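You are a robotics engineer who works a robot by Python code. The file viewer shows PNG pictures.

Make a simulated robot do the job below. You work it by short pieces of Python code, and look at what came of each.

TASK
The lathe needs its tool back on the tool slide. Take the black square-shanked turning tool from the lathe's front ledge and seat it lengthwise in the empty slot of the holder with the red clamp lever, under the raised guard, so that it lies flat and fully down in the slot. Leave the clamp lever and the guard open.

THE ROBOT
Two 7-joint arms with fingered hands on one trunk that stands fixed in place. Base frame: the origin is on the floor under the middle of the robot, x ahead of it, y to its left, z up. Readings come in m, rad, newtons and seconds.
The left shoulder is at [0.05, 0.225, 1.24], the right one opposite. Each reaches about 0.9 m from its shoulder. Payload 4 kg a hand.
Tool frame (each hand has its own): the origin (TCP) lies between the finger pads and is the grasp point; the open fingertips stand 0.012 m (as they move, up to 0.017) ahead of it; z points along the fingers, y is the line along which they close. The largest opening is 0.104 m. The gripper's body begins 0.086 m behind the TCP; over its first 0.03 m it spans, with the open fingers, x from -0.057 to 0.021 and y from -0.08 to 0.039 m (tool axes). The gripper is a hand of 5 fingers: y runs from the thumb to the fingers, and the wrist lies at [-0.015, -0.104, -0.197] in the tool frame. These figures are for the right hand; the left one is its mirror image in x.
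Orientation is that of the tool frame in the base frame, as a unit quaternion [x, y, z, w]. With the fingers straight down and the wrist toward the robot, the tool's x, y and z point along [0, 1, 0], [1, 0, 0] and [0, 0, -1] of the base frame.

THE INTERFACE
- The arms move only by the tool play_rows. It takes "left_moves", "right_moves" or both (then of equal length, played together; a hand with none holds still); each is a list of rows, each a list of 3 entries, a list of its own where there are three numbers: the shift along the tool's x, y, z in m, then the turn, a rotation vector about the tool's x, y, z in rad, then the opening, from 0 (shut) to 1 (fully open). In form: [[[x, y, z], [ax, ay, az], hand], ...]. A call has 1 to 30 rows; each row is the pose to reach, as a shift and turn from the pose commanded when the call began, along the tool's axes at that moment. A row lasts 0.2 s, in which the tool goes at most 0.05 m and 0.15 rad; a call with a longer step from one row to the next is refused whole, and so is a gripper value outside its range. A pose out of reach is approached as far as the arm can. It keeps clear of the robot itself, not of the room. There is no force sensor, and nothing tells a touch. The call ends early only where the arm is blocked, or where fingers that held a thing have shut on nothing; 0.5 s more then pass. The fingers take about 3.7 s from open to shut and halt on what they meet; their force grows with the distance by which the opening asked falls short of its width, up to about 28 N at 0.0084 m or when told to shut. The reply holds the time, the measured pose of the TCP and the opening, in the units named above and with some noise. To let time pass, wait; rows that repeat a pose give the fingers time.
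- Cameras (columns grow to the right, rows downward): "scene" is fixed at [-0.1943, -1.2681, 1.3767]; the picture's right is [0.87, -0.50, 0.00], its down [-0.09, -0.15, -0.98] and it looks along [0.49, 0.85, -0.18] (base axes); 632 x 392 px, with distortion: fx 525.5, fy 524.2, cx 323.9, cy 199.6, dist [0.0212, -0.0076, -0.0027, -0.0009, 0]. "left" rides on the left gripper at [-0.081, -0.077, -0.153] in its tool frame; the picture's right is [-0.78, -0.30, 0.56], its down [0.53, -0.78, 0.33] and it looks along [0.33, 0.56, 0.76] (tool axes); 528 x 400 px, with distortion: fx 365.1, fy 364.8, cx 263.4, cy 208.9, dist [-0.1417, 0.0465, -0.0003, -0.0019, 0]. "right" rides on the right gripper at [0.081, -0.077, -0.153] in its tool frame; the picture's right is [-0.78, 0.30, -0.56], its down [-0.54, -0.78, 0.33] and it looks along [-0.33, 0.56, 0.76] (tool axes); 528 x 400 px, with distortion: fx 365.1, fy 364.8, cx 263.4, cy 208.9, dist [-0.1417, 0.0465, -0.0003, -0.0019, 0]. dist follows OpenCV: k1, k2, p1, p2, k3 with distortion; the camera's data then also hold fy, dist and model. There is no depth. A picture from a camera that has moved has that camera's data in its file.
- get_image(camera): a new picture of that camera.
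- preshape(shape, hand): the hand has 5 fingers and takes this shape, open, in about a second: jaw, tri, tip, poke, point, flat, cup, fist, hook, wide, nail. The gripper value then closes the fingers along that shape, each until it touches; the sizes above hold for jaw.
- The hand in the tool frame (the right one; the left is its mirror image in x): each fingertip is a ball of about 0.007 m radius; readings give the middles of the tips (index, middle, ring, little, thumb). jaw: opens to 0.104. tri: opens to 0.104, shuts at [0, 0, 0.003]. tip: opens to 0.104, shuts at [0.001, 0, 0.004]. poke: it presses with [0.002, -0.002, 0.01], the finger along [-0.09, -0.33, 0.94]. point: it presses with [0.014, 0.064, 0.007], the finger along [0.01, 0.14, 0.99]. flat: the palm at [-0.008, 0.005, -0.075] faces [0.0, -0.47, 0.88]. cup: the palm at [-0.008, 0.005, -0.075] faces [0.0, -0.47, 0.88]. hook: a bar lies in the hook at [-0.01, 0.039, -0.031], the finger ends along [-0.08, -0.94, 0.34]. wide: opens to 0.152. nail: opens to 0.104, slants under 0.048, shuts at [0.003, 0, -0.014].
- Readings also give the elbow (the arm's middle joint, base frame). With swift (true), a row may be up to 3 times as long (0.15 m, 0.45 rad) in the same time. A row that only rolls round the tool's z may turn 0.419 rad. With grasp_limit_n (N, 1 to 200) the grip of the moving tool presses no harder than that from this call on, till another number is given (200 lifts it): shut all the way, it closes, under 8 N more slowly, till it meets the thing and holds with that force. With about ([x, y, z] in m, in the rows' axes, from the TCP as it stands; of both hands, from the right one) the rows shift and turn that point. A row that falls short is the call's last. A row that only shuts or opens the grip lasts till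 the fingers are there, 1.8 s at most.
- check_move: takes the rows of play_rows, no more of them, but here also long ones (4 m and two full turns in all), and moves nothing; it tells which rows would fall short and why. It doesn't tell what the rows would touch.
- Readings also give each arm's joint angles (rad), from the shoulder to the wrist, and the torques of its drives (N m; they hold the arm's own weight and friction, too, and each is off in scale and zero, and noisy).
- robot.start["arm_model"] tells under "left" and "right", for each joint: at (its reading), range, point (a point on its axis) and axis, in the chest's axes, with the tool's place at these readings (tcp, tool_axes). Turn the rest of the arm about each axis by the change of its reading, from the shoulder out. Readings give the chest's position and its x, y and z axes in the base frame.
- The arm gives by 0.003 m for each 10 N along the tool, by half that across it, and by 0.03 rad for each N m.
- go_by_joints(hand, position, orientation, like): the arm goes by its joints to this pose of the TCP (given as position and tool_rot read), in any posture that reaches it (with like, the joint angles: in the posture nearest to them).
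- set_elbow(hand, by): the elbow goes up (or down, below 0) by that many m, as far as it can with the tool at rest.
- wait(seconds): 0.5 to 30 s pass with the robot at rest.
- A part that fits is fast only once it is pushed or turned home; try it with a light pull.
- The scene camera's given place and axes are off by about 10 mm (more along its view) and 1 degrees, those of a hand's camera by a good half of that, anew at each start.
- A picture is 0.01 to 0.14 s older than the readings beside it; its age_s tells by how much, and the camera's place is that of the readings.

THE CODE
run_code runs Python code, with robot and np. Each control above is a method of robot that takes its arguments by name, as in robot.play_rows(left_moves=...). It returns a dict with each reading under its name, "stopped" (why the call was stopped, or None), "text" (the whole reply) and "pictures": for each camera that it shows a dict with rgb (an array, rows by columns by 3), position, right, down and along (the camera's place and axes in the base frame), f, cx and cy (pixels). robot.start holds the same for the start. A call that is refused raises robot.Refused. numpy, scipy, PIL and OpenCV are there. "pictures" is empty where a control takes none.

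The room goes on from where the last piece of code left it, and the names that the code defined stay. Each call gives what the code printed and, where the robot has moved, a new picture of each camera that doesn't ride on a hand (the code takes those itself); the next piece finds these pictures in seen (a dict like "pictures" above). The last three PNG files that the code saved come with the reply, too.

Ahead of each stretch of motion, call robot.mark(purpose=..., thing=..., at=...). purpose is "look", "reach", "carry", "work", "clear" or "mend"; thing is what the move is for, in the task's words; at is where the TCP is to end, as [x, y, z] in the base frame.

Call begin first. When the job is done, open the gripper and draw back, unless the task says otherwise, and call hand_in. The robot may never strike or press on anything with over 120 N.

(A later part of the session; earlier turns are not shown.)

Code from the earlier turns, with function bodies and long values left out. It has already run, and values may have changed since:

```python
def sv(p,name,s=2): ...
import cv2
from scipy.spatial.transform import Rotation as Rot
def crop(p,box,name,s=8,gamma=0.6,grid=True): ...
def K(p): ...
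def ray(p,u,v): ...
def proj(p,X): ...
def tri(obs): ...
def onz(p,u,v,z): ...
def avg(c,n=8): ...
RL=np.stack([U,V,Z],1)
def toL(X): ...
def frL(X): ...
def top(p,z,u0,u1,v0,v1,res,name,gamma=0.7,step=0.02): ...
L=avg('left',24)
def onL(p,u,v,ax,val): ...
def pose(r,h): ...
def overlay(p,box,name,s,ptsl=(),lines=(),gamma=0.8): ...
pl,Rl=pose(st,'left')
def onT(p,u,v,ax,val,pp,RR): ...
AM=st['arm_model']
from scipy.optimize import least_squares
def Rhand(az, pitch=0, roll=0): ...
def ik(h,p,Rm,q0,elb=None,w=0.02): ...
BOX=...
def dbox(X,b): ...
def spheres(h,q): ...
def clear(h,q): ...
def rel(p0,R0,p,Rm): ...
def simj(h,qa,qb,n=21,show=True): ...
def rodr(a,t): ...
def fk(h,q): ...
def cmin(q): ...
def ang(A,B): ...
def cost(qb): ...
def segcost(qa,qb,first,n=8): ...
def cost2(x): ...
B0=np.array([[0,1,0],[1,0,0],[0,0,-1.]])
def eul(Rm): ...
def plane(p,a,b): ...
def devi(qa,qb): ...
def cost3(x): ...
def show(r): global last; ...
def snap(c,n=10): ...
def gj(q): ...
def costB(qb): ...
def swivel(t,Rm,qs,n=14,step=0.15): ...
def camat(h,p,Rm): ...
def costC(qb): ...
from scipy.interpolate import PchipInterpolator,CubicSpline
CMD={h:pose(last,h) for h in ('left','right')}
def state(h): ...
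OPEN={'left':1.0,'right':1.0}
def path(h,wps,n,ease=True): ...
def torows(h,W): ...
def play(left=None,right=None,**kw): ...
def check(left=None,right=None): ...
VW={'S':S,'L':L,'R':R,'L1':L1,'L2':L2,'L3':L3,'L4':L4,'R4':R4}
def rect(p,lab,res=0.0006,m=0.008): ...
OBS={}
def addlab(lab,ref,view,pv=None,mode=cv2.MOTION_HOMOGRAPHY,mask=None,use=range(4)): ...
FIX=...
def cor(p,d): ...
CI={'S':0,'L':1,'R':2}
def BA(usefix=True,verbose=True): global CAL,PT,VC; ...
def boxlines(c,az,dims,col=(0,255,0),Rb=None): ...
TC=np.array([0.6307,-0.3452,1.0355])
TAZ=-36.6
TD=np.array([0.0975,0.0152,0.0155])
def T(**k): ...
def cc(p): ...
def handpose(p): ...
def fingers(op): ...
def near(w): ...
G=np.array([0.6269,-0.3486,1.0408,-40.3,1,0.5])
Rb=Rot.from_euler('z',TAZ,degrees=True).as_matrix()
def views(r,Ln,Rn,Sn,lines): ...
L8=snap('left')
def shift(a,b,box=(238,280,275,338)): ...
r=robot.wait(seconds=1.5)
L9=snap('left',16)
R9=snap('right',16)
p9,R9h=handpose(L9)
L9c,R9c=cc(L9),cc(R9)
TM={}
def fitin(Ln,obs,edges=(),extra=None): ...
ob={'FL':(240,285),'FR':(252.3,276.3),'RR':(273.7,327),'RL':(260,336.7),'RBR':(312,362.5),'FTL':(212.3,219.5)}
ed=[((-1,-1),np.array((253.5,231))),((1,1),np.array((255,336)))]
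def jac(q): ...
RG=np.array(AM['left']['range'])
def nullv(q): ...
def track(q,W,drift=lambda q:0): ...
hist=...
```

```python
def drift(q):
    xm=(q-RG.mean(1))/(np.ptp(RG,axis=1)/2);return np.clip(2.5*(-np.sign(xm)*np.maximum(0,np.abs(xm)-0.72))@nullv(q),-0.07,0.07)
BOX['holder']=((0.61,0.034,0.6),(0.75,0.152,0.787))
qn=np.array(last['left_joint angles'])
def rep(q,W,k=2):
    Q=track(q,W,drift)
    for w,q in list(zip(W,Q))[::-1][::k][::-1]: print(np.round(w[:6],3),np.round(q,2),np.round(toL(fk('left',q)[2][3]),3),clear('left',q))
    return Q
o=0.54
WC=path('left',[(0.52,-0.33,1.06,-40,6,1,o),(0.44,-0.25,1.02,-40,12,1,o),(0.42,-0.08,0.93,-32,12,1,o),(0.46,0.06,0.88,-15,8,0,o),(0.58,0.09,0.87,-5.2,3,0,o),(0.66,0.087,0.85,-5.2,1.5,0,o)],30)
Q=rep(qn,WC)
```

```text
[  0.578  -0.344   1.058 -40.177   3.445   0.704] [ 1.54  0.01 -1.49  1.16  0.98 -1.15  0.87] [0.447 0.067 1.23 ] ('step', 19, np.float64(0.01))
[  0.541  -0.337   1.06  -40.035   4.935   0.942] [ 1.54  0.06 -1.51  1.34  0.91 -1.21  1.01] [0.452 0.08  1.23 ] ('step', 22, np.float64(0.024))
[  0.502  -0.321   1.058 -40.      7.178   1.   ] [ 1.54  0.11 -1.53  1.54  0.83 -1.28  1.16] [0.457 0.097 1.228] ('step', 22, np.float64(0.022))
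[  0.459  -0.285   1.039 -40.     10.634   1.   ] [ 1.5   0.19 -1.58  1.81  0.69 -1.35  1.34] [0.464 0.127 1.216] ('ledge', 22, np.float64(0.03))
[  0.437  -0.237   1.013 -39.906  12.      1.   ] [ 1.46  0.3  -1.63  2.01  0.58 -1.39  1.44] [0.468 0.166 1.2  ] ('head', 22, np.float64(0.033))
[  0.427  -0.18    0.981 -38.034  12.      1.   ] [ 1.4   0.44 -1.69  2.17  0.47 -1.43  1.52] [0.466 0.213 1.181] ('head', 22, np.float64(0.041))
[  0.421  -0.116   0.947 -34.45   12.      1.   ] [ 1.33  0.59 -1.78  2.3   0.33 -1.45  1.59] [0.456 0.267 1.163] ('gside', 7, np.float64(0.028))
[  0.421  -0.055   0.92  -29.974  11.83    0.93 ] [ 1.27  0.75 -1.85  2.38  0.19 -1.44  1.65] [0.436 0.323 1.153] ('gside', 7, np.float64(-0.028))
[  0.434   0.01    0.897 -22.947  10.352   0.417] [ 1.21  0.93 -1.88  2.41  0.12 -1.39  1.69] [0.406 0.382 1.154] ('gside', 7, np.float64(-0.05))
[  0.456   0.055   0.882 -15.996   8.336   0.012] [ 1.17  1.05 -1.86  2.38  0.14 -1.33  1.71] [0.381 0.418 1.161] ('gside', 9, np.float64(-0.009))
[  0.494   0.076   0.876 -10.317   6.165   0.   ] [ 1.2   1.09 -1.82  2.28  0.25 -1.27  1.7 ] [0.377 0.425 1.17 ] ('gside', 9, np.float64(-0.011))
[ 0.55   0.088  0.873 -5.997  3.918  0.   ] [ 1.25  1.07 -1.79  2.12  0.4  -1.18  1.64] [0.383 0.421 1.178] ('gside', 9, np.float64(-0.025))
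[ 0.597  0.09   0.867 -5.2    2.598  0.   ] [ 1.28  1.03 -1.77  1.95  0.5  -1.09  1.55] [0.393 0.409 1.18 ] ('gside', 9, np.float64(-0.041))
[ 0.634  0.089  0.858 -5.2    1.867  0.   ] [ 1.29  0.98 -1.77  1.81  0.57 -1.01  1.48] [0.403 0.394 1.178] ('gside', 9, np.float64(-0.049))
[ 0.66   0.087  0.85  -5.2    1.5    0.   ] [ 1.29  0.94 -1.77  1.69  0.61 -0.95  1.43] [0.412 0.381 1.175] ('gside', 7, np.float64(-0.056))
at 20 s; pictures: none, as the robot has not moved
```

```python
o=0.54
M1=(0.425,-0.17,0.965,-38,12,1,o)
W1=path('left',[(0.52,-0.335,1.06,-40,5,1,o),(0.44,-0.275,1.03,-40,10,1,o),M1],16)
Q=rep(qn,W1,3)
t,Rm,P=fk('left',Q[-1]);sw=swivel(t,Rm,Q[-1]);ql=min(sw,key=lambda a:abs(fk('left',a[1])[2][3][2]-0.97))[1]
sv_=dict(CMD),dict(OPEN);CMD['left']=(frL(M1[:3]),Rhand(*M1[3:6]));OPEN['left']=o
W2=path('left',[(0.42,-0.06,0.92,-30,12,1,o),(0.46,0.06,0.89,-15,8,0,o),(0.56,0.088,0.875,-5.2,3,0,o),(0.66,0.087,0.85,-5.2,1.5,0,o),(0.6736,0.0856,0.8,-5.2,1.5,0,o)],24)
CMD,OPEN=sv_
print();Q2=rep(ql,W2,3)
if check(W1):
    r=play(W1);L10=snap('left');print(shift(L9,L10));sv(L10,'a.png')
```

```text
[  0.595  -0.346   1.056 -40.253   2.707   0.578] [ 1.53 -0.01 -1.48  1.07  1.01 -1.13  0.8 ] [0.444 0.06  1.229] ('panel', 19, np.float64(0.006))
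[  0.543  -0.34    1.06  -40.038   4.121   0.936] [ 1.54  0.04 -1.5   1.31  0.93 -1.21  0.99] [0.45  0.075 1.231] ('step', 22, np.float64(0.028))
[  0.478  -0.316   1.052 -40.      7.229   1.   ] [ 1.53  0.11 -1.54  1.62  0.81 -1.32  1.23] [0.458 0.098 1.226] ('ledge', 21, np.float64(0.032))
[  0.437  -0.264   1.024 -39.952  10.389   1.   ] [ 1.48  0.23 -1.6   1.92  0.65 -1.39  1.41] [0.466 0.139 1.208] ('head', 22, np.float64(0.036))
[  0.427  -0.209   0.99  -38.947  11.712   1.   ] [ 1.42  0.36 -1.68  2.09  0.52 -1.42  1.5 ] [0.468 0.186 1.188] ('head', 22, np.float64(0.041))
[  0.425  -0.17    0.965 -38.     12.      1.   ] [ 1.38  0.46 -1.73  2.18  0.42 -1.41  1.54] [0.465 0.222 1.174] ('head', 22, np.float64(0.043))

[  0.422  -0.135   0.949 -35.951  12.      1.   ] [ 0.51  0.37 -0.95  2.26  0.05 -1.6   0.79] [0.321 0.245 0.956] ('head', 22, np.float64(0.046))
[  0.42   -0.08    0.927 -31.759  12.      1.   ] [ 0.4   0.53 -0.93  2.35  0.01 -1.55  0.86] [0.299 0.305 0.958] ('head', 22, np.float64(0.048))
[  0.427  -0.008   0.907 -24.712  11.161   0.681] [ 0.26  0.72 -0.84  2.42 -0.01 -1.48  0.97] [0.272 0.375 0.979] ('head', 22, np.float64(0.045))
[  0.458   0.058   0.891 -15.479   8.175   0.004] [ 0.17  0.87 -0.7   2.39  0.09 -1.42  1.08] [0.259 0.424 1.012] ('head', 21, np.float64(0.058))
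[ 0.526  0.085  0.88  -6.625  4.205  0.   ] [ 0.27  0.86 -0.62  2.2   0.24 -1.43  1.07] [0.28  0.413 1.014] ('gside', 10, np.float64(0.064))
[ 0.611  0.088  0.867 -5.2    2.06   0.   ] [ 0.43  0.78 -0.61  1.9   0.35 -1.33  0.94] [0.314 0.381 1.013] ('head', 17, np.float64(0.029))
[ 0.664  0.087  0.844 -5.2    1.5    0.   ] [ 0.52  0.71 -0.64  1.67  0.37 -1.22  0.84] [0.334 0.355 1.011] ('head', 17, np.float64(0.007))
[ 0.674  0.086  0.8   -5.2    1.5    0.   ] [ 0.5   0.67 -0.66  1.55  0.33 -1.11  0.84] [0.33  0.342 0.999] ('holder', 20, np.float64(0.004))
every row is in reach
t 23.4 stopped None
left [ 0.4264 -0.1692  0.9636] [-38.27  12.09   1.54] open 0.0915 q [ 1.37  0.46 -1.73  2.18  0.42 -1.42  1.53] el [0.4661 0.2224 1.1744]
right [ 0.4498 -0.5604  1.1904] [29.84  0.15 -0.07] open 0.1037 q [ 1.84  1.04 -1.54  1.24  2.   -1.33 -0.64] el [ 0.056  -0.5665  1.292 ]
tips [[-0.0063, 0.0388, 0.0051], [0.0117, 0.0566, 0.0034], [0.0267, 0.0442, 0.0009], [0.0429, 0.0446, -0.0138], [-0.0001, -0.0553, 0.0036]] ('head', 22, np.float64(0.042))
(0.915, array([ 1.1534, -0.8456], dtype=float32))
at 23 s; pictures: scene, a.png
```

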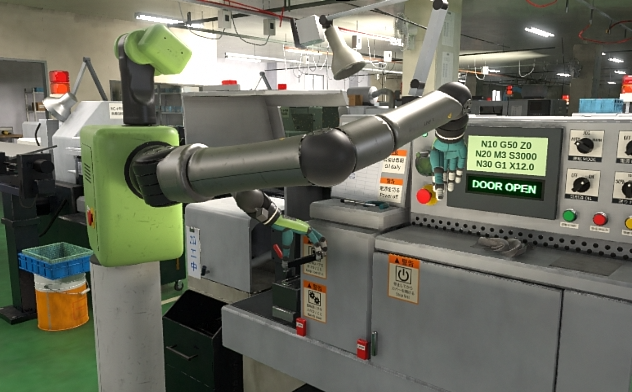

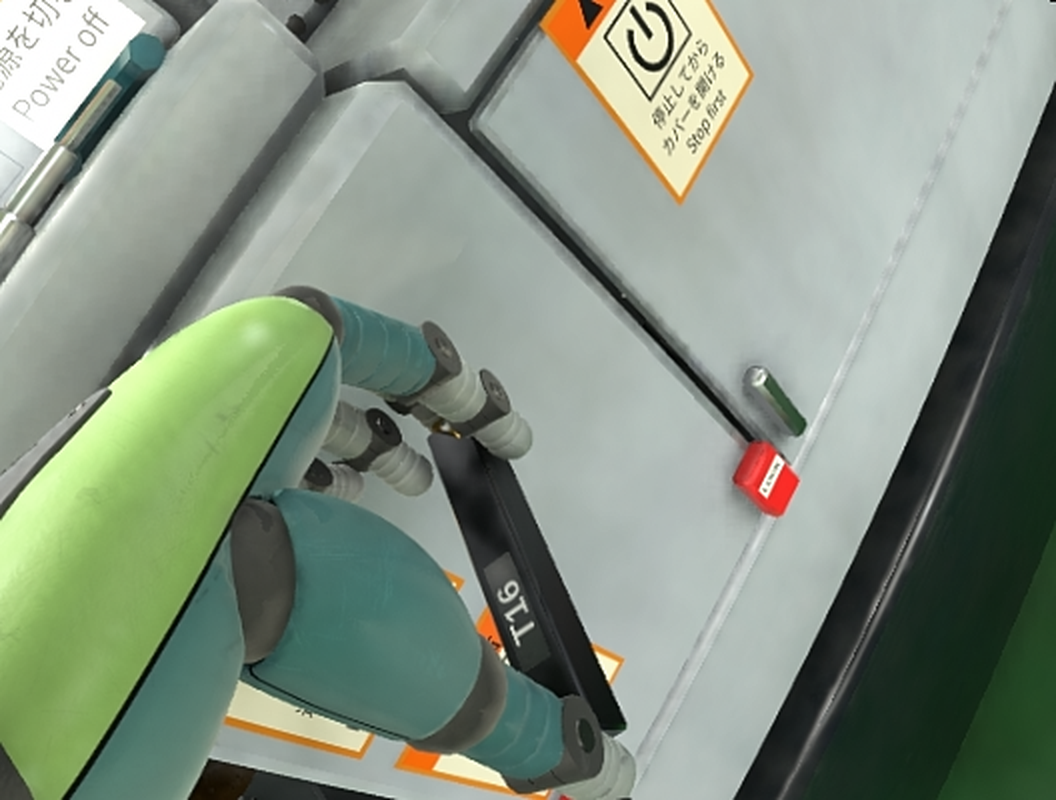

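```python
r=robot.set_elbow(hand='left',by=-0.225);show(r)
print(state('left'))
W2=path('left',[(0.42,-0.06,0.92,-30,12,1,o),(0.46,0.06,0.885,-15,8,0,o),(0.55,0.09,0.87,-6,3,0,o),(0.615,0.09,0.862,-5.2,1.5,0,o)],20)
Q2=rep(np.array(last['left_joint angles']),W2,3)
if min(cmin(q) for q in Q2)>0.02 and check(W2):
    r=play(W2);L11=snap('left',16);S11=snap('scene');print(shift(L9,L11));sv(L11,'a.png');crop(S11,(215,185,325,300),'b.png',8)
```

```text
t 25.4 stopped None
left [ 0.4266 -0.1694  0.9636] [-38.09  12.22   1.3 ] open 0.0915 q [ 0.53  0.25 -0.92  2.18  0.04 -1.62  0.7 ] el [0.3185 0.2048 0.9489]
right [ 0.4493 -0.5611  1.1911] [29.84  0.15 -0.07] open 0.1037 q [ 1.84  1.04 -1.54  1.24  2.   -1.33 -0.64] el [ 0.056  -0.5665  1.292 ]
tips [[-0.0063, 0.0388, 0.0051], [0.0117, 0.0566, 0.0034], [0.0267, 0.0442, 0.0009], [0.0429, 0.0446, -0.0138], [-0.0001, -0.0553, 0.0036]] ('head', 22, np.float64(0.043))
[  0.425  -0.17    0.965 -38.     12.      1.   ]
[  0.423  -0.148   0.955 -36.78   12.      1.   ] [ 0.5   0.31 -0.91  2.23  0.04 -1.61  0.73] [0.313 0.225 0.948] ('head', 22, np.float64(0.045))
[  0.42   -0.094   0.933 -32.981  12.      1.   ] [ 0.38  0.45 -0.88  2.33 -0.   -1.57  0.78] [0.291 0.283 0.946] ('head', 22, np.float64(0.048))
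[  0.424  -0.024   0.909 -26.423  11.571   0.826] [ 0.23  0.63 -0.8   2.41 -0.03 -1.49  0.88] [0.26  0.354 0.96 ] ('head', 22, np.float64(0.045))
[  0.451   0.049   0.889 -17.126   8.789   0.059] [ 0.11  0.81 -0.64  2.4   0.05 -1.41  1.  ] [0.242 0.412 0.992] ('head', 21, np.float64(0.053))
[ 0.506  0.083  0.876 -8.794  5.018  0.   ] [ 0.16  0.82 -0.55  2.25  0.18 -1.42  1.02] [0.256 0.413 1.   ] ('head', 21, np.float64(0.081))
[ 0.572  0.09   0.867 -5.576  2.359  0.   ] [ 0.3   0.77 -0.54  2.03  0.28 -1.38  0.94] [0.286 0.39  0.999] ('gside', 10, np.float64(0.06))
[ 0.615  0.09   0.862 -5.2    1.5    0.   ] [ 0.39  0.73 -0.54  1.87  0.33 -1.34  0.87] [0.307 0.371 1.   ] ('head', 17, np.float64(0.025))
every row is in reach
t 29.7 stopped None
left [0.6159 0.0916 0.863 ] [-5.55  1.97  0.09] open 0.0914 q [ 0.38  0.72 -0.52  1.87  0.32 -1.33  0.85] el [0.3049 0.3679 0.9969]
right [ 0.4492 -0.5612  1.1912] [29.84  0.15 -0.07] open 0.1037 q [ 1.84  1.04 -1.54  1.24  2.   -1.33 -0.64] el [ 0.056  -0.5665  1.292 ]
tips [[-0.0063, 0.0388, 0.0051], [0.0112, 0.0551, 0.0044], [0.0267, 0.0442, 0.0009], [0.0429, 0.0446, -0.0138], [-0.0011, -0.0553, 0.0028]] ('head', 17, np.float64(0.026))
(0.98, array([ 1.5902, -0.2879], dtype=float32))
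at 30 s; pictures: scene, a.png, b.png
```

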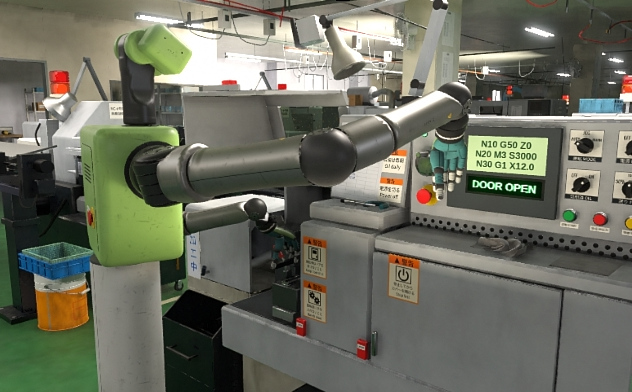

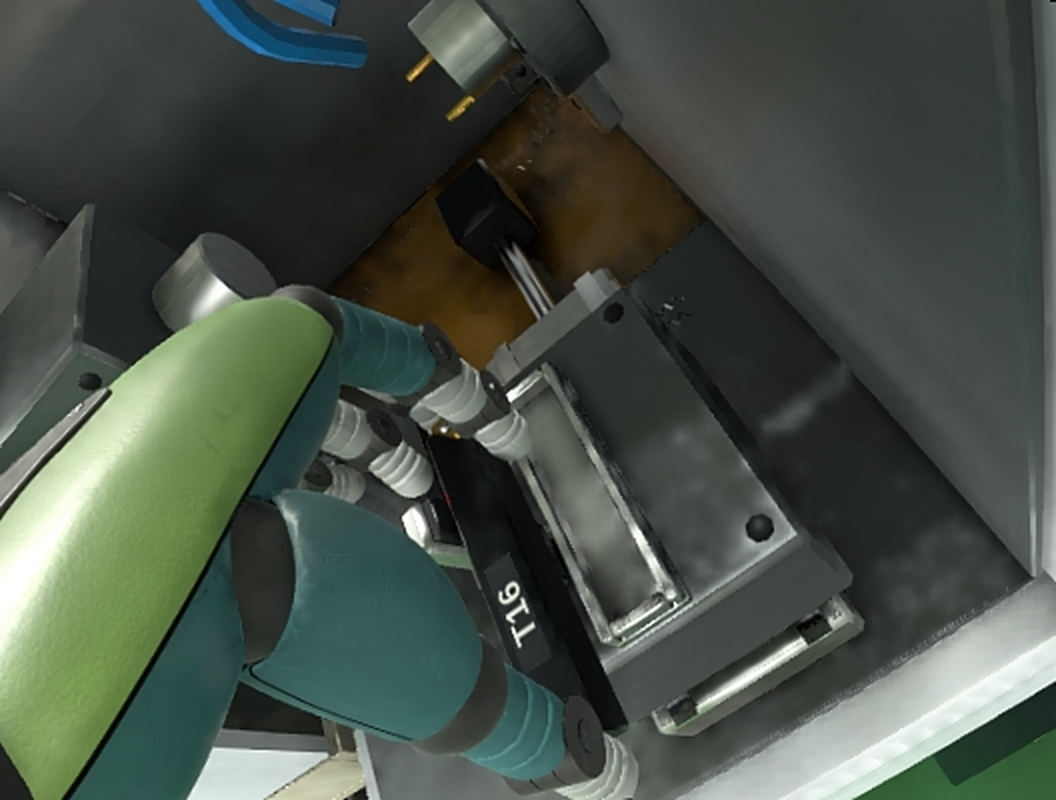

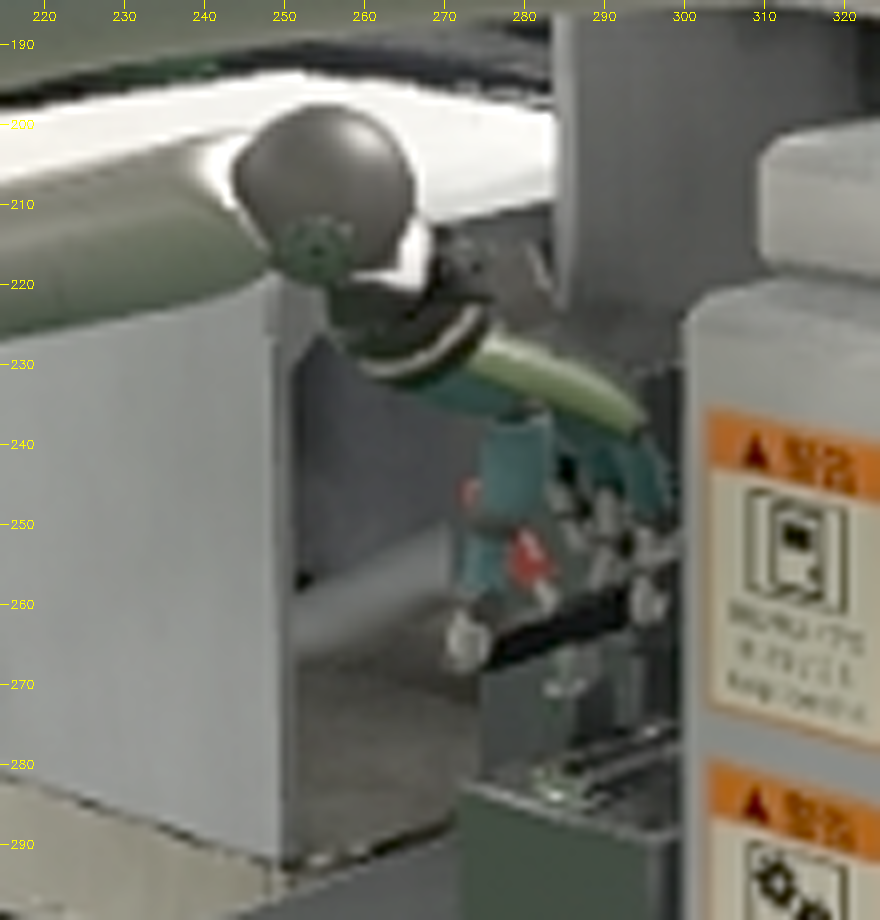

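```python
crop(L11,(240,135,330,225),'a.png',11,gamma=0.8)
crop(L11,(280,240,410,345),'b.png',9,gamma=0.8)
crop(L11,(190,195,330,385),'c.png',6,gamma=0.45)
```

```text
at 30 s; pictures: a.png, b.png, c.png
```

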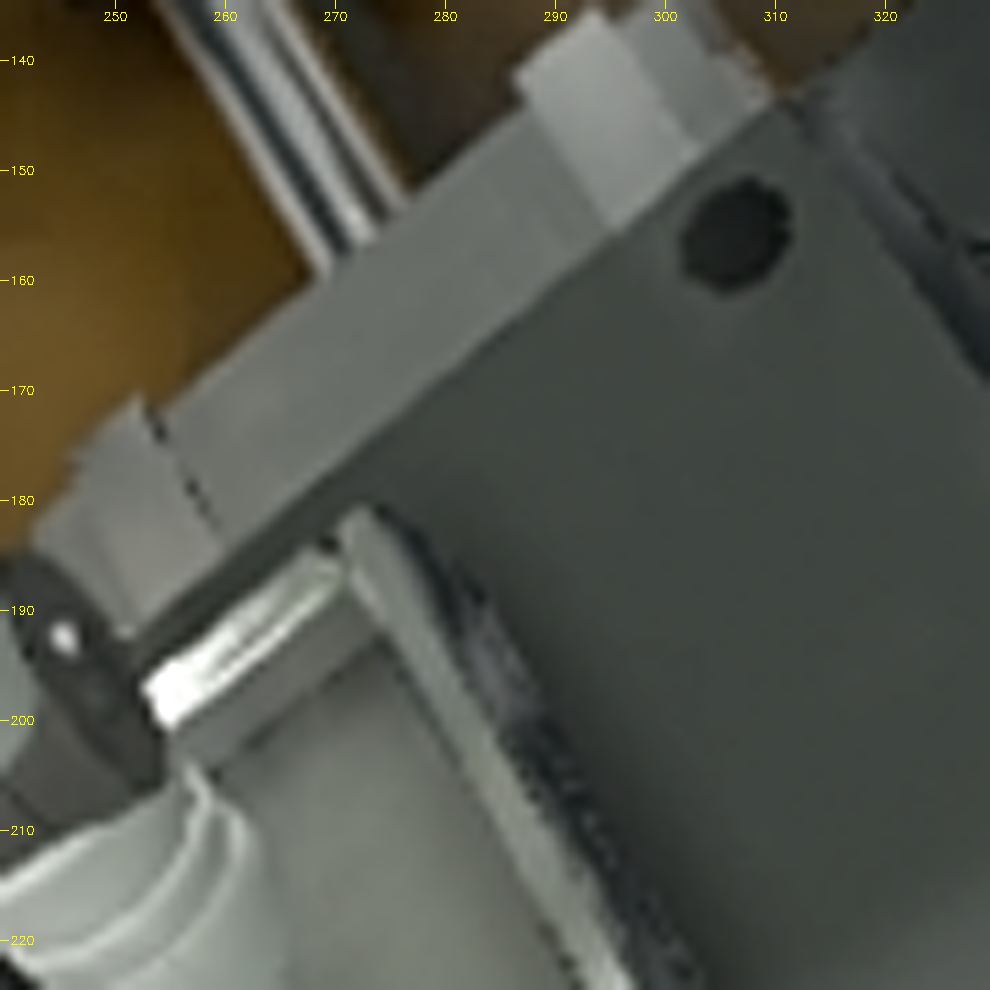

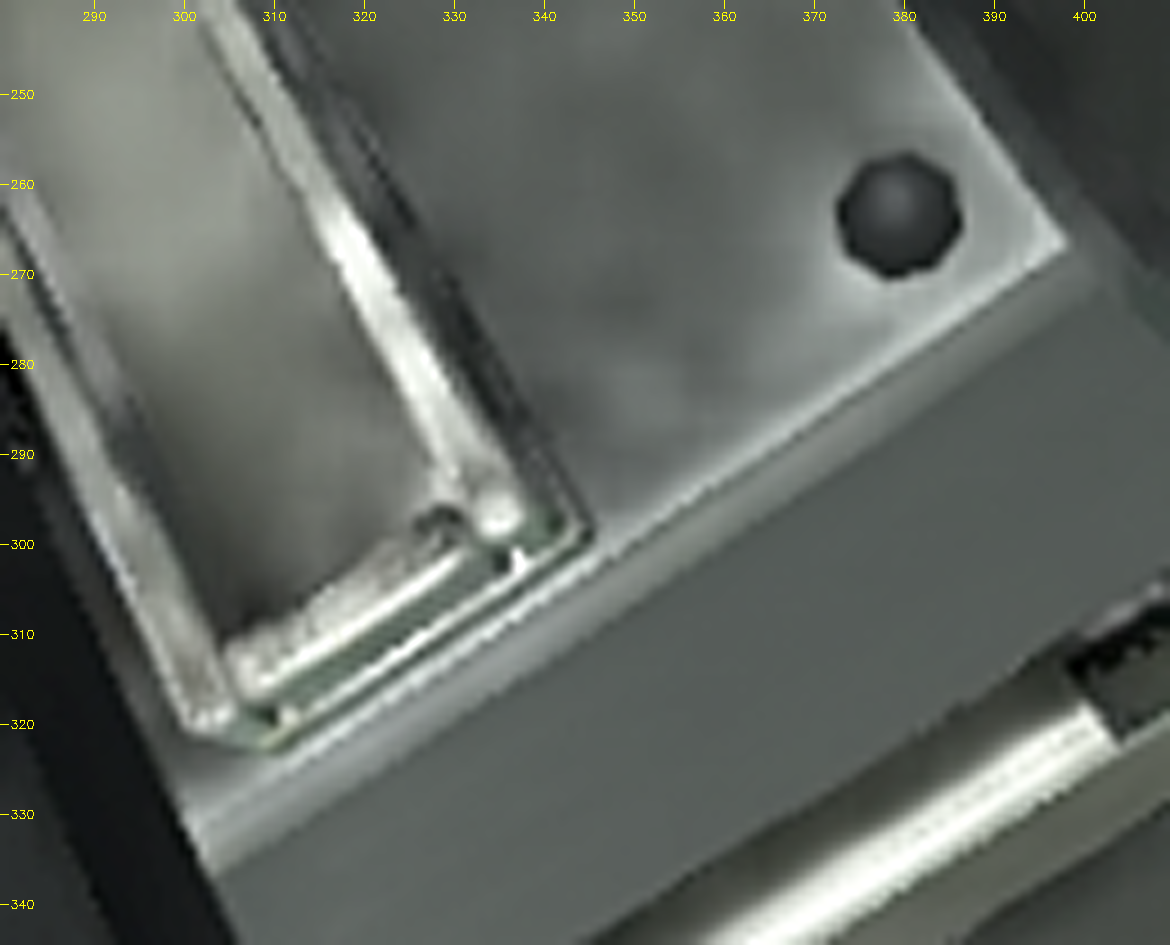

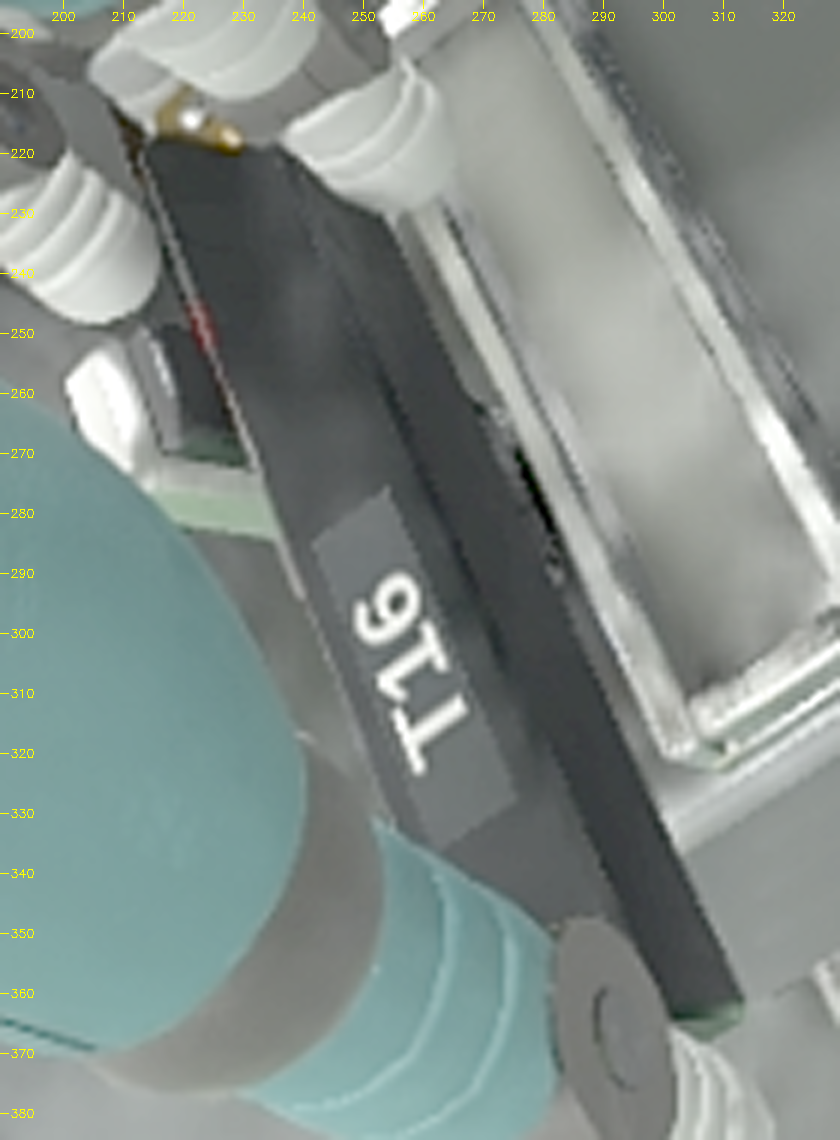

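```python
VW['L11']=L11
OBS['scrFR']['L11']=(379.4,263.5);OBS['scrBR']['L11']=(306.4,156)
OBS['holdFR']={'L11':(398,266.3),'L2':(309.7,204),'L1':(286,196.8),'L':(354.2,234)}
OBS['rimFL']={'L11':(301,321),'L2':(269.8,250.8),'L1':(254.7,228.2),'L':(322.5,255.5)}
OBS['rimFR']={'L11':(338,297.3),'L2':(284.2,228.7),'L1':(266,213.8),'L':(335,245.5)}
OBS['rimBR']={'L11':(272.8,180.3),'L':(304.3,206.3)}
BA(verbose=False)
for k in ('scrFL','scrFR','scrBR','holdFR','rimFL','rimFR','rimBR'): print(k,toL(PT[k]))
C11=VC['L11'];zr=toL(PT['rimFR'])[2]
for nm,px in [('in near L',(303.8,311)),('in near R',(328.5,294.3)),('in far R',(271,188)),('in far L',(255,200.5)),('in L mid',(280,264.5)),('in R mid',(302.5,242)),('in L mid2',(261.5,227.5))]: print(nm,onL(C11,*px,2,zr))
uf=onL(C11,263,194.3,2,zr)[0];print('floor',onL(C11,266.5,199.3,0,uf))
ob={'FL':(241.3,284.5),'FR':(254,275.5),'RR':(275.5,327),'RL':(262,336.3),'RBR':(313.5,361),'FTL':(213.5,219.5)}
ed=[((-1,-1),np.array((254,231))),((1,1),np.array((254,330)))]
XT=fitin(L11,ob,ed)
top(C11,zr,0.59,0.77,0.01,0.17,0.0002,'a.png',step=0.01)
print('clamp top',T(L11=(206.5,262),L2=(208.5,232),L=(289.5,238.5)))
print('wall',[onL(C11,*px,0,0.566) for px in [(517,100),(516,280)]],toL(C11['position']))
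```

```text
[[-0.0012  0.0085  0.0148  0.0084  0.0015 -0.0003]
 [ 0.0001 -0.0022  0.0004 -0.0007  0.003  -0.0089]
 [-0.0026 -0.0011  0.0049 -0.0028 -0.0073 -0.008 ]]
sd [0.0008 0.0008 0.0011 0.0016 0.0015 0.0022]
[('S', 0.19), ('L', 0.18), ('R', 0.49), ('L1', 0.15), ('L2', 0.13), ('L3', 0.13), ('L4', 0.19), ('R4', 0.25), ('L11', 0.1)]
scrFL [0.6206 0.144  0.7811]
scrFR [0.6214 0.0464 0.7812]
scrBR [0.7435 0.0484 0.7724]
holdFR [0.6131 0.0374 0.7792]
rimFL [0.6145 0.1101 0.7912]
rimFR [0.6136 0.0791 0.7928]
rimBR [0.7311 0.0811 0.7892]
in near L [0.6188 0.1046 0.7928]
in near R [0.6189 0.0838 0.7928]
in far R [0.7226 0.0846 0.7928]
in far L [0.723  0.1021 0.7928]
in L mid [0.6591 0.106  0.7928]
in R mid [0.6631 0.0827 0.7928]
in L mid2 [0.6965 0.107  0.7928]
floor [0.7228 0.0952 0.785 ]
[ 0.0056  0.0022  0.0048  5.7764  1.4652 -3.3098] [-0.  -0.6 -0.3  0.   0.1  0.8 -0.5 -0.5 -0.1  0.3 -0.2  0.4 -0.1 -1. ]
clamp top (array([0.662 , 0.1317, 0.8442]), [[0.4, 1.1], [-0.2, 0.1], [-0.0, -0.4]])
wall [array([ 0.566 , -0.0137,  0.9462]), array([ 0.566 , -0.0117,  0.7876])] [0.5291 0.0172 1.013 ]
at 30 s; pictures: a.png
```

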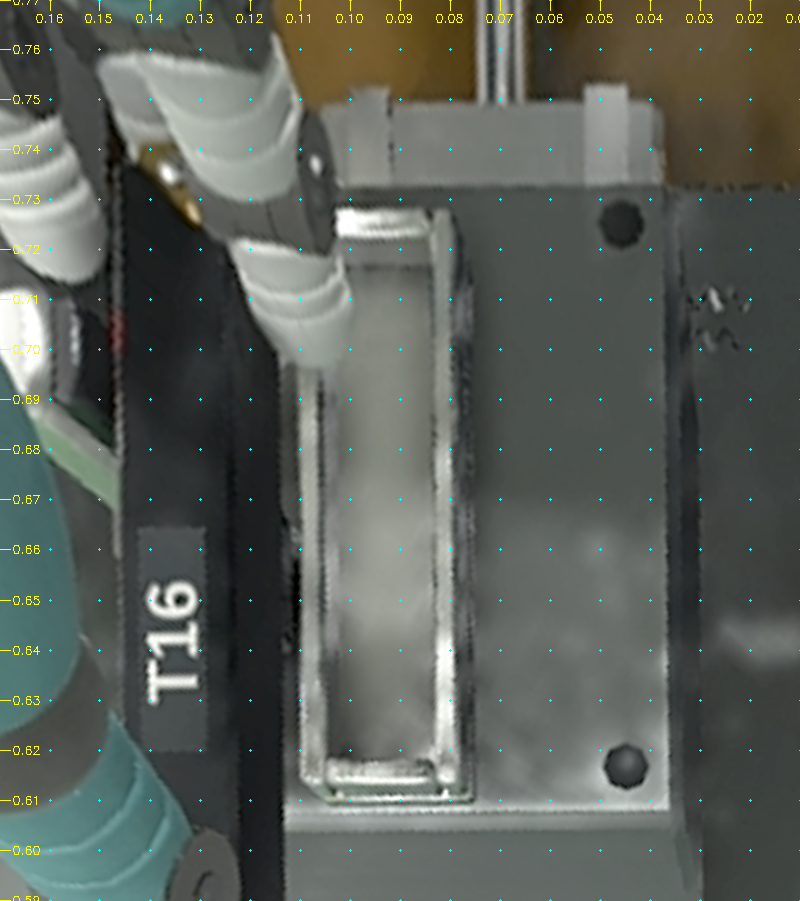

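```python
o_,n_=plane(VC['L11'],(352,111),(515,288));wv=[]
for px in [(262,158),(385,212)]:
    a,d=ray(VC['L2'],*px);X=toL(a+d*((o_-a)@n_)/(d@n_));print('wall',X);wv.append(X[1])
if max(wv)<-0.016:
    W3=path('left',[(0.648,0.0895,0.860,-5.5,1.5,0,o),(0.666,0.089,0.845,-5.5,1.5,0,o),(0.668,0.0885,0.822,-5.5,1.5,0,o)],10)
    r=play(W3);L12=snap('left',16);S12=snap('scene',16);print(shift(L9,L12));sv(L12,'a.png');crop(S12,(255,220,315,300),'b.png',12);crop(L12,(190,150,350,400),'c.png',5,gamma=0.55)
```

```text
wall [ 0.8292 -0.0146  0.6844]
wall [ 0.5788 -0.0224  0.6681]
at 30 s; pictures: none, as the robot has not moved
```

```python
W3=path('left',[(0.648,0.0895,0.860,-5.5,1.5,0,o),(0.666,0.089,0.845,-5.5,1.5,0,o),(0.668,0.0885,0.822,-5.5,1.5,0,o)],10)
r=play(W3);L12=snap('left',16);S12=snap('scene',16);print(shift(L9,L12));sv(L12,'a.png');crop(S12,(255,220,315,300),'b.png',12);crop(L12,(190,150,350,400),'c.png',5,gamma=0.55)
```

```text
t 32.1 stopped None
left [0.6711 0.0882 0.8224] [-5.39  1.97  0.09] open 0.0915 q [ 0.46  0.64 -0.55  1.61  0.31 -1.18  0.76] el [0.3188 0.3421 0.9898]
right [ 0.4493 -0.5611  1.1911] [29.84  0.15 -0.07] open 0.1037 q [ 1.84  1.04 -1.54  1.24  2.   -1.33 -0.64] el [ 0.056  -0.5665  1.292 ]
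tips [[-0.0063, 0.0388, 0.0051], [0.0112, 0.0551, 0.0044], [0.0267, 0.0442, 0.0009], [0.0429, 0.0446, -0.0138], [0.0001, -0.055, 0.0032]] ('head', 17, np.float64(0.009))
(0.979, array([ 1.0729, -0.185 ], dtype=float32))
at 32 s; pictures: scene, a.png, b.png, c.png
```

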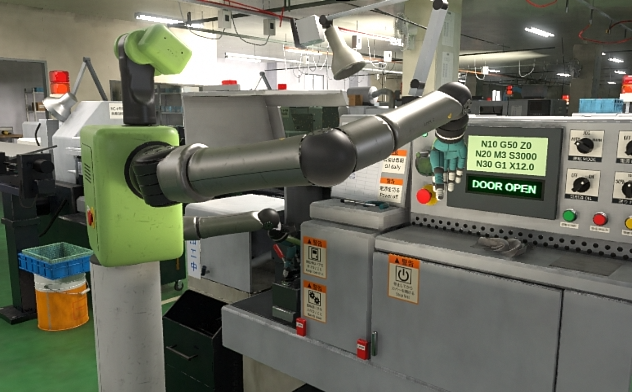

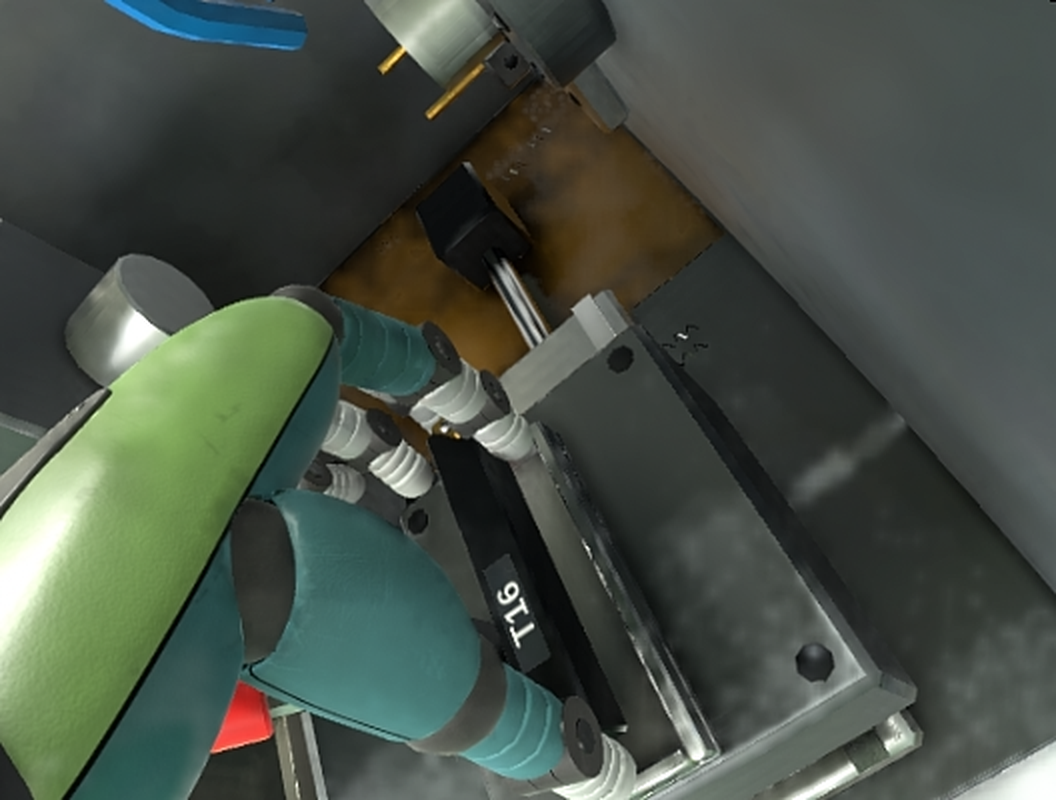

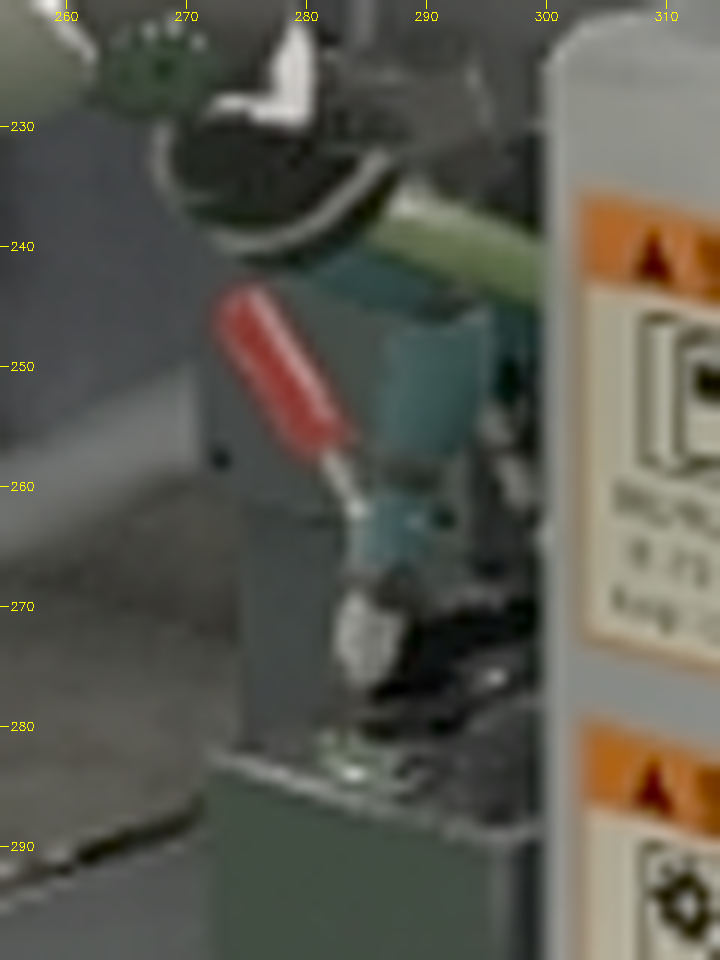

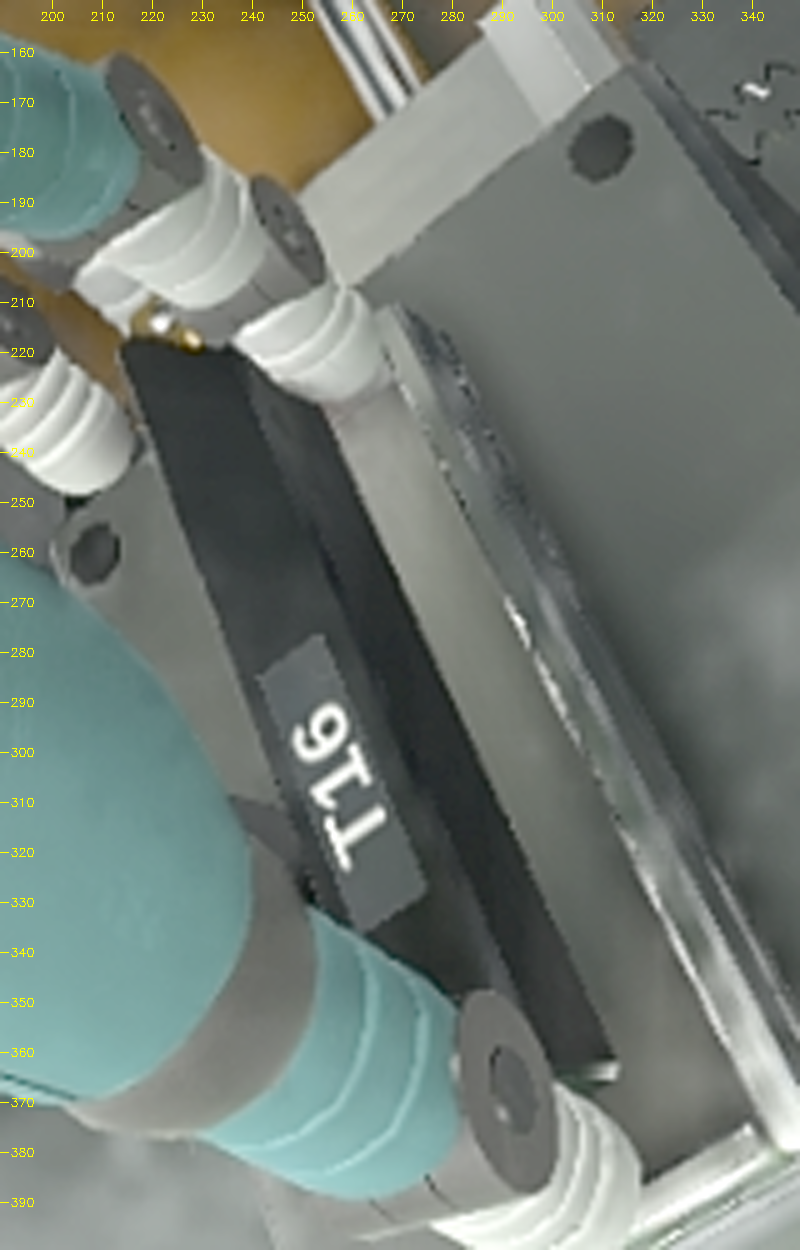

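```python
crop(L12,(310,300,460,400),'a.png',8,gamma=0.8)
VW['L12']=L12
OBS['scrFR']['L12']=(407.2,331);OBS['scrBR']['L12']=(309.8,179);OBS['scrBL']={'L12':(208.5,260),'L':(283,226)}
OBS['rimBR']['L12']=(269.5,210.3);OBS['rimFR']['L12']=(351.5,378.5);OBS['holdFR']['L12']=(433,337)
def BA(verbose=False,sp=0.0007,sr=0.002):
    global CAL,PT,VC
    names=list(OBS);vs=list(VW);ni={k:i for i,k in enumerate(names)}
    X0=np.array([PT[k] if k in PT else tri([(VW[v],*uv) for v,uv in OBS[k].items()])[0] for k in names])
    idx={v:[i for i,k in enumerate(names) if v in OBS[k]] for v in vs};uv={v:np.array([OBS[names[i]][v] for i in idx[v]]) for v in vs}
    nv=len(vs)
    def f(x,ret=False):
        D=x[:18].reshape(3,6);E=x[18:18+6*nv].reshape(nv,6);X=x[18+6*nv:].reshape(-1,3);r=[];C={}
        for j,v in enumerate(vs):
            C[v]=cor(VW[v],D[CI[v[0]]]+E[j])
            if idx[v]: r.append(((proj(C[v],X[idx[v]])-uv[v])/0.4).ravel())
        if ret:return C,r
        c=cor(L,D[1]);r.append(np.concatenate([(proj(c,pl+Rl@np.array(t))[0]-q)/2 for _,t,q in FIX]))
        g=lambda k:X[ni[k]]
        r.append(np.array([g(k)[2]-g('scrFR')[2] for k in ('scrFL','scrBR','scrBL')]+[g(k)[2]-g('rimFR')[2] for k in ('rimFL','rimBR')])/0.0002)
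        r.append((g('scrFL')+g('scrBR')-g('scrFR')-g('scrBL'))[:2]/0.0002)
        r.append([(g('scrFL')-g('scrFR'))@(g('scrBR')-g('scrFR'))/0.1/0.0002])
        r+=[D[0]/([.01]*3+[.017]*3),D[1]/([.005]*3+[.009]*3),D[2]/([.005]*3+[.009]*3),(E/([sp]*3+[sr]*3)).ravel()]
        return np.concatenate(r)
    s=least_squares(f,np.concatenate([CAL.ravel(),np.zeros(6*nv),X0.ravel()]),loss='soft_l1',f_scale=2,x_scale=0.001)
    CAL=s.x[:18].reshape(3,6);PT=dict(zip(names,s.x[18+6*nv:].reshape(-1,3)));VC,r=f(s.x,True)
    sd=np.sqrt(np.diag(np.linalg.inv(s.jac.T@s.jac)))
    print(CAL);print([(v,round(float(np.sqrt(np.mean(a**2))*0.4),2)) for v,a in zip([v for v in vs if idx[v]],r)])
    for i,k in enumerate(names):
        if k[:3] in ('scr','rim','hol') or k[0]=='t': print(k,toL(PT[k]),np.round(sd[18+6*nv+3*i:][:3]*1000,1))
BA()
print(toL(handpose(L12)[0]),eul(handpose(L12)[1]))
```

```text
[[-0.0055  0.003   0.014   0.0044  0.0043 -0.0033]
 [-0.     -0.0016  0.0003  0.0016  0.004  -0.008 ]
 [-0.0029 -0.0017  0.0046 -0.0042 -0.0055 -0.0072]]
[('S', 0.15), ('L', 0.19), ('R', 0.49), ('L1', 0.16), ('L2', 0.15), ('L3', 0.07), ('L4', 0.18), ('R4', 0.25), ('L11', 0.25), ('L12', 0.25)]
scrFL [0.6228 0.1442 0.7778] [1.2 1.2 1.9]
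scrFR [0.6235 0.046  0.7778] [1.3 1.  1.9]
scrBR [0.7399 0.0468 0.7778] [1.6 1.3 1.9]
tRearTR [ 0.5872 -0.3215  1.0416] [1.4 1.2 1.6]
tRearBR [ 0.5867 -0.3212  1.0289] [1.4 1.2 1.7]
tFrontBR [ 0.665  -0.3795  1.0287] [1.7 1.2 1.8]
tFrontTL [ 0.6728 -0.3675  1.0443] [1.8 1.2 1.8]
tRearTL [ 0.5946 -0.3099  1.0415] [1.4 1.3 1.7]
tTip [ 0.6682 -0.382   1.0441] [1.7 1.1 1.7]
tLabFR [ 0.6272 -0.3481  1.0447] [1.6 1.1 1.8]
tLabFL [ 0.6315 -0.341   1.0458] [1.6 1.2 1.8]
tLabRR [ 0.6022 -0.3304  1.0454] [1.6 1.2 1.8]
scrn [ 0.6976 -0.4533  1.1092] [1.8 1.1 1.7]
hole1 [ 0.7196 -0.3498  1.0564] [2.7 2.5 2.5]
hole2 [ 0.7209 -0.3371  1.0394] [1.8 1.3 1.9]
holdFR [0.6148 0.0368 0.7763] [1.3 1.  2. ]
rimFL [0.6154 0.1098 0.7905] [1.3 1.1 1.8]
rimFR [0.6151 0.0792 0.7905] [1.3 1.1 1.8]
rimBR [0.7305 0.0793 0.7905] [1.5 1.3 1.8]
scrBL [0.7392 0.1451 0.7778] [1.5 1.4 1.9]
[0.6728 0.0879 0.8217] [-5.54  2.18  0.1 ]
at 32 s; pictures: a.png
```

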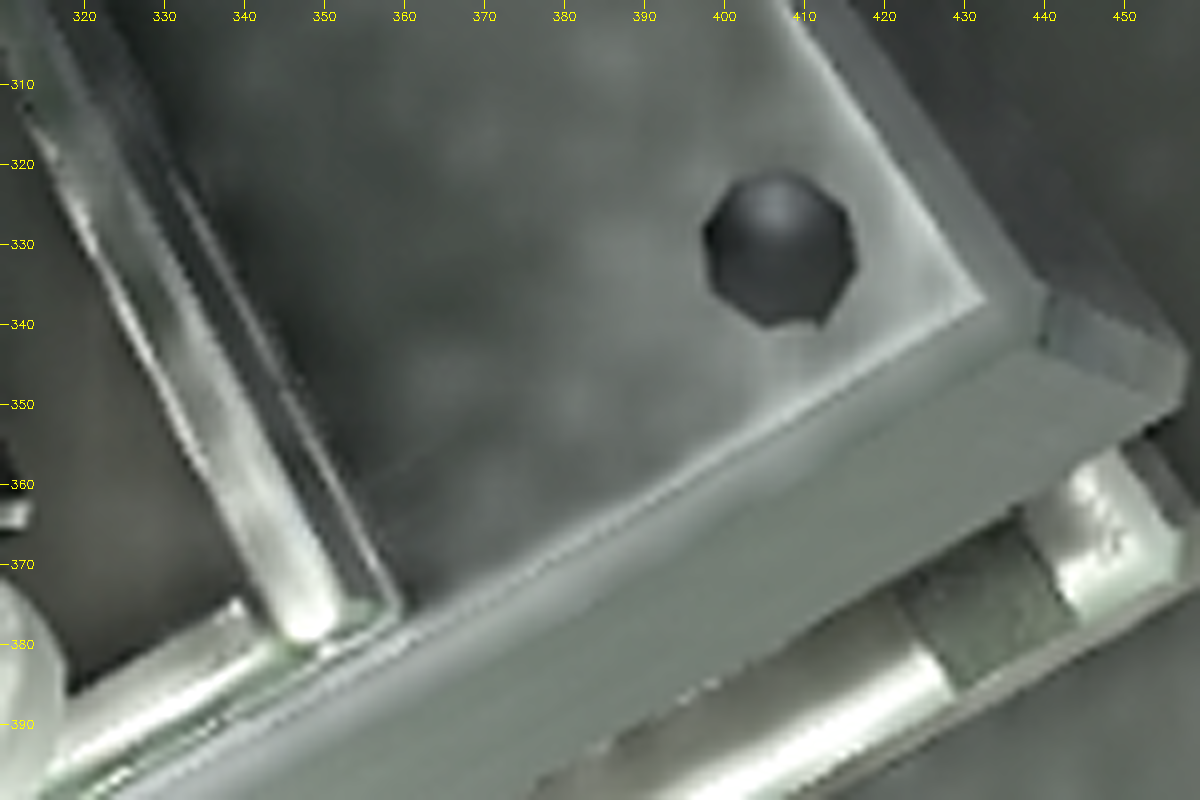

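```python
for v,tp,bs in [('L12',(351.8,377.5),(360.2,376.3)),('L11',(338,297.3),(346,299.5)),('L11',(301,321),(309.5,323.3))]:
    b=onL(VC[v],*bs,2,0.7765);print(v,'base',b,'top',onL(VC[v],*tp,1,b[1]+0.0003),onL(VC[v],*tp,0,b[0]+0.0003))
for zr in (0.7905,0.788):
    print(zr,[ (nm,np.round(onL(VC['L11'],*px,2,zr)[:2],4).tolist()) for nm,px in [('nL',(303.8,311)),('nR',(328.5,294.3)),('fR',(271,188)),('Lm',(280,264.5)),('Rm',(302.5,242))]])
    print([np.round(onL(VC['L12'],*px,2,zr)[:2],4).tolist() for px in [(340,373.5),(318,386),(314,318),(268,226)]])
Rb=Rot.from_euler('z',TAZ,degrees=True).as_matrix()
ob={'FL':(241,284.8),'FR':(253.6,275.8),'RR':(275,327),'RL':(261.5,336.3),'RBR':(313,361.5),'FTL':(213.3,219.5)}
ed=[((-1,-1),np.array((254,231))),((1,1),np.array((254,330)))]
XT=fitin(L12,ob,ed)
ob9={'FL':(240,285),'FR':(252.3,276.3),'RR':(273.7,327),'RL':(260,336.7),'RBR':(312,362.5),'FTL':(212.3,219.5)}
ed9=[((-1,-1),np.array((253.5,231))),((1,1),np.array((255,336)))]
Xa=fitin(L9,ob9,ed9);Xb=fitin(L9,ob9,ed9,(cc(R9),{'FL':(191.5,51.2),'FR':(191.2,56.7),'RR':(164.5,47),'RL':(164.5,40.7),'RBR':(143,53)}))
def truehand(v):
    Ln=VW[v];pp,RR=handpose(Ln);c=cc(Ln);C=VC[v]
    A=np.stack([c['right'],c['down'],c['along']],1);Bm=np.stack([C['right'],C['down'],C['along']],1);M=Bm@A.T
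    return C['position']+M@(pp-c['position']),M@RR
def toolw(v,x):
    pp,RR=truehand(v);Rt=RR@B0.T@Rot.from_euler('ZYX',x[3:],degrees=True).as_matrix();c=pp+RR@x[:3]
    print('rear bot',toL(c+Rt@[-TD[0]/2,0,-TD[2]/2]),'front bot',toL(c+Rt@[TD[0]/2,0,-TD[2]/2]),Rot.from_matrix(RL.T@Rt).as_euler('ZYX',degrees=True))
print(toL(truehand('L12')[0]),eul(truehand('L12')[1]))
toolw('L12',XT);toolw('L12',XT+Xb-Xa)
```

```text
L12 base [0.6163 0.0795 0.7765] top [0.6158 0.0798 0.7883] [0.6166 0.0814 0.7838]
L11 base [0.6159 0.0787 0.7765] top [0.615  0.079  0.7907] [0.6162 0.0799 0.7874]
L11 base [0.616  0.1104 0.7765] top [0.6164 0.1107 0.7882] [0.6163 0.1107 0.7884]
0.7905 [('nL', [0.6204, 0.1048]), ('nR', [0.6205, 0.0838]), ('fR', [0.7255, 0.0843]), ('Lm', [0.6612, 0.1061]), ('Rm', [0.6653, 0.0825])]
[[0.6199, 0.0838], [0.6199, 0.0976], [0.6519, 0.0835], [0.7207, 0.0846]]
0.788 [('nL', [0.6214, 0.1058]), ('nR', [0.6215, 0.0846]), ('fR', [0.7277, 0.0851]), ('Lm', [0.6627, 0.1071]), ('Rm', [0.6668, 0.0833])]
[[0.6204, 0.0847], [0.6204, 0.0987], [0.6528, 0.0844], [0.7226, 0.0856]]
[ 0.0058  0.0021  0.0048  5.5413  1.4778 -3.4498] [-0.  -0.8 -0.2 -0.1  0.1  1.  -0.4 -0.4 -0.   0.1 -0.   0.4  0.1 -0.6]
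[ 0.0058  0.0017  0.0036  5.5834  1.9023 -3.5891] [-0.1 -0.9 -0.  -0.5  0.1  1.3 -0.2 -0.3  0.  -0.1  0.2  0.5  0.3 -0.4]
[ 0.0068  0.0027  0.0055  5.1051  0.9919 -3.6849] [ 0.1 -0.8  0.1 -0.3  0.1  1.3 -0.1 -0.6 -0.8 -0.9  0.3  0.4  0.4 -0.7
 -0.6 -0.6 -0.8 -0.6 -0.9 -0.6 -0.4 -0.2 -1.1 -0.3]
[0.6724 0.0885 0.8215] [-5.48  2.16  0.14]
rear bot [0.6266 0.0936 0.8085] front bot [0.7241 0.0937 0.8097] [ 0.0653 -0.6904 -3.5189]
rear bot [0.6279 0.095  0.8058] front bot [0.7253 0.0943 0.8085] [-0.4121 -1.6014 -3.5966]
at 32 s; pictures: none, as the robot has not moved
```

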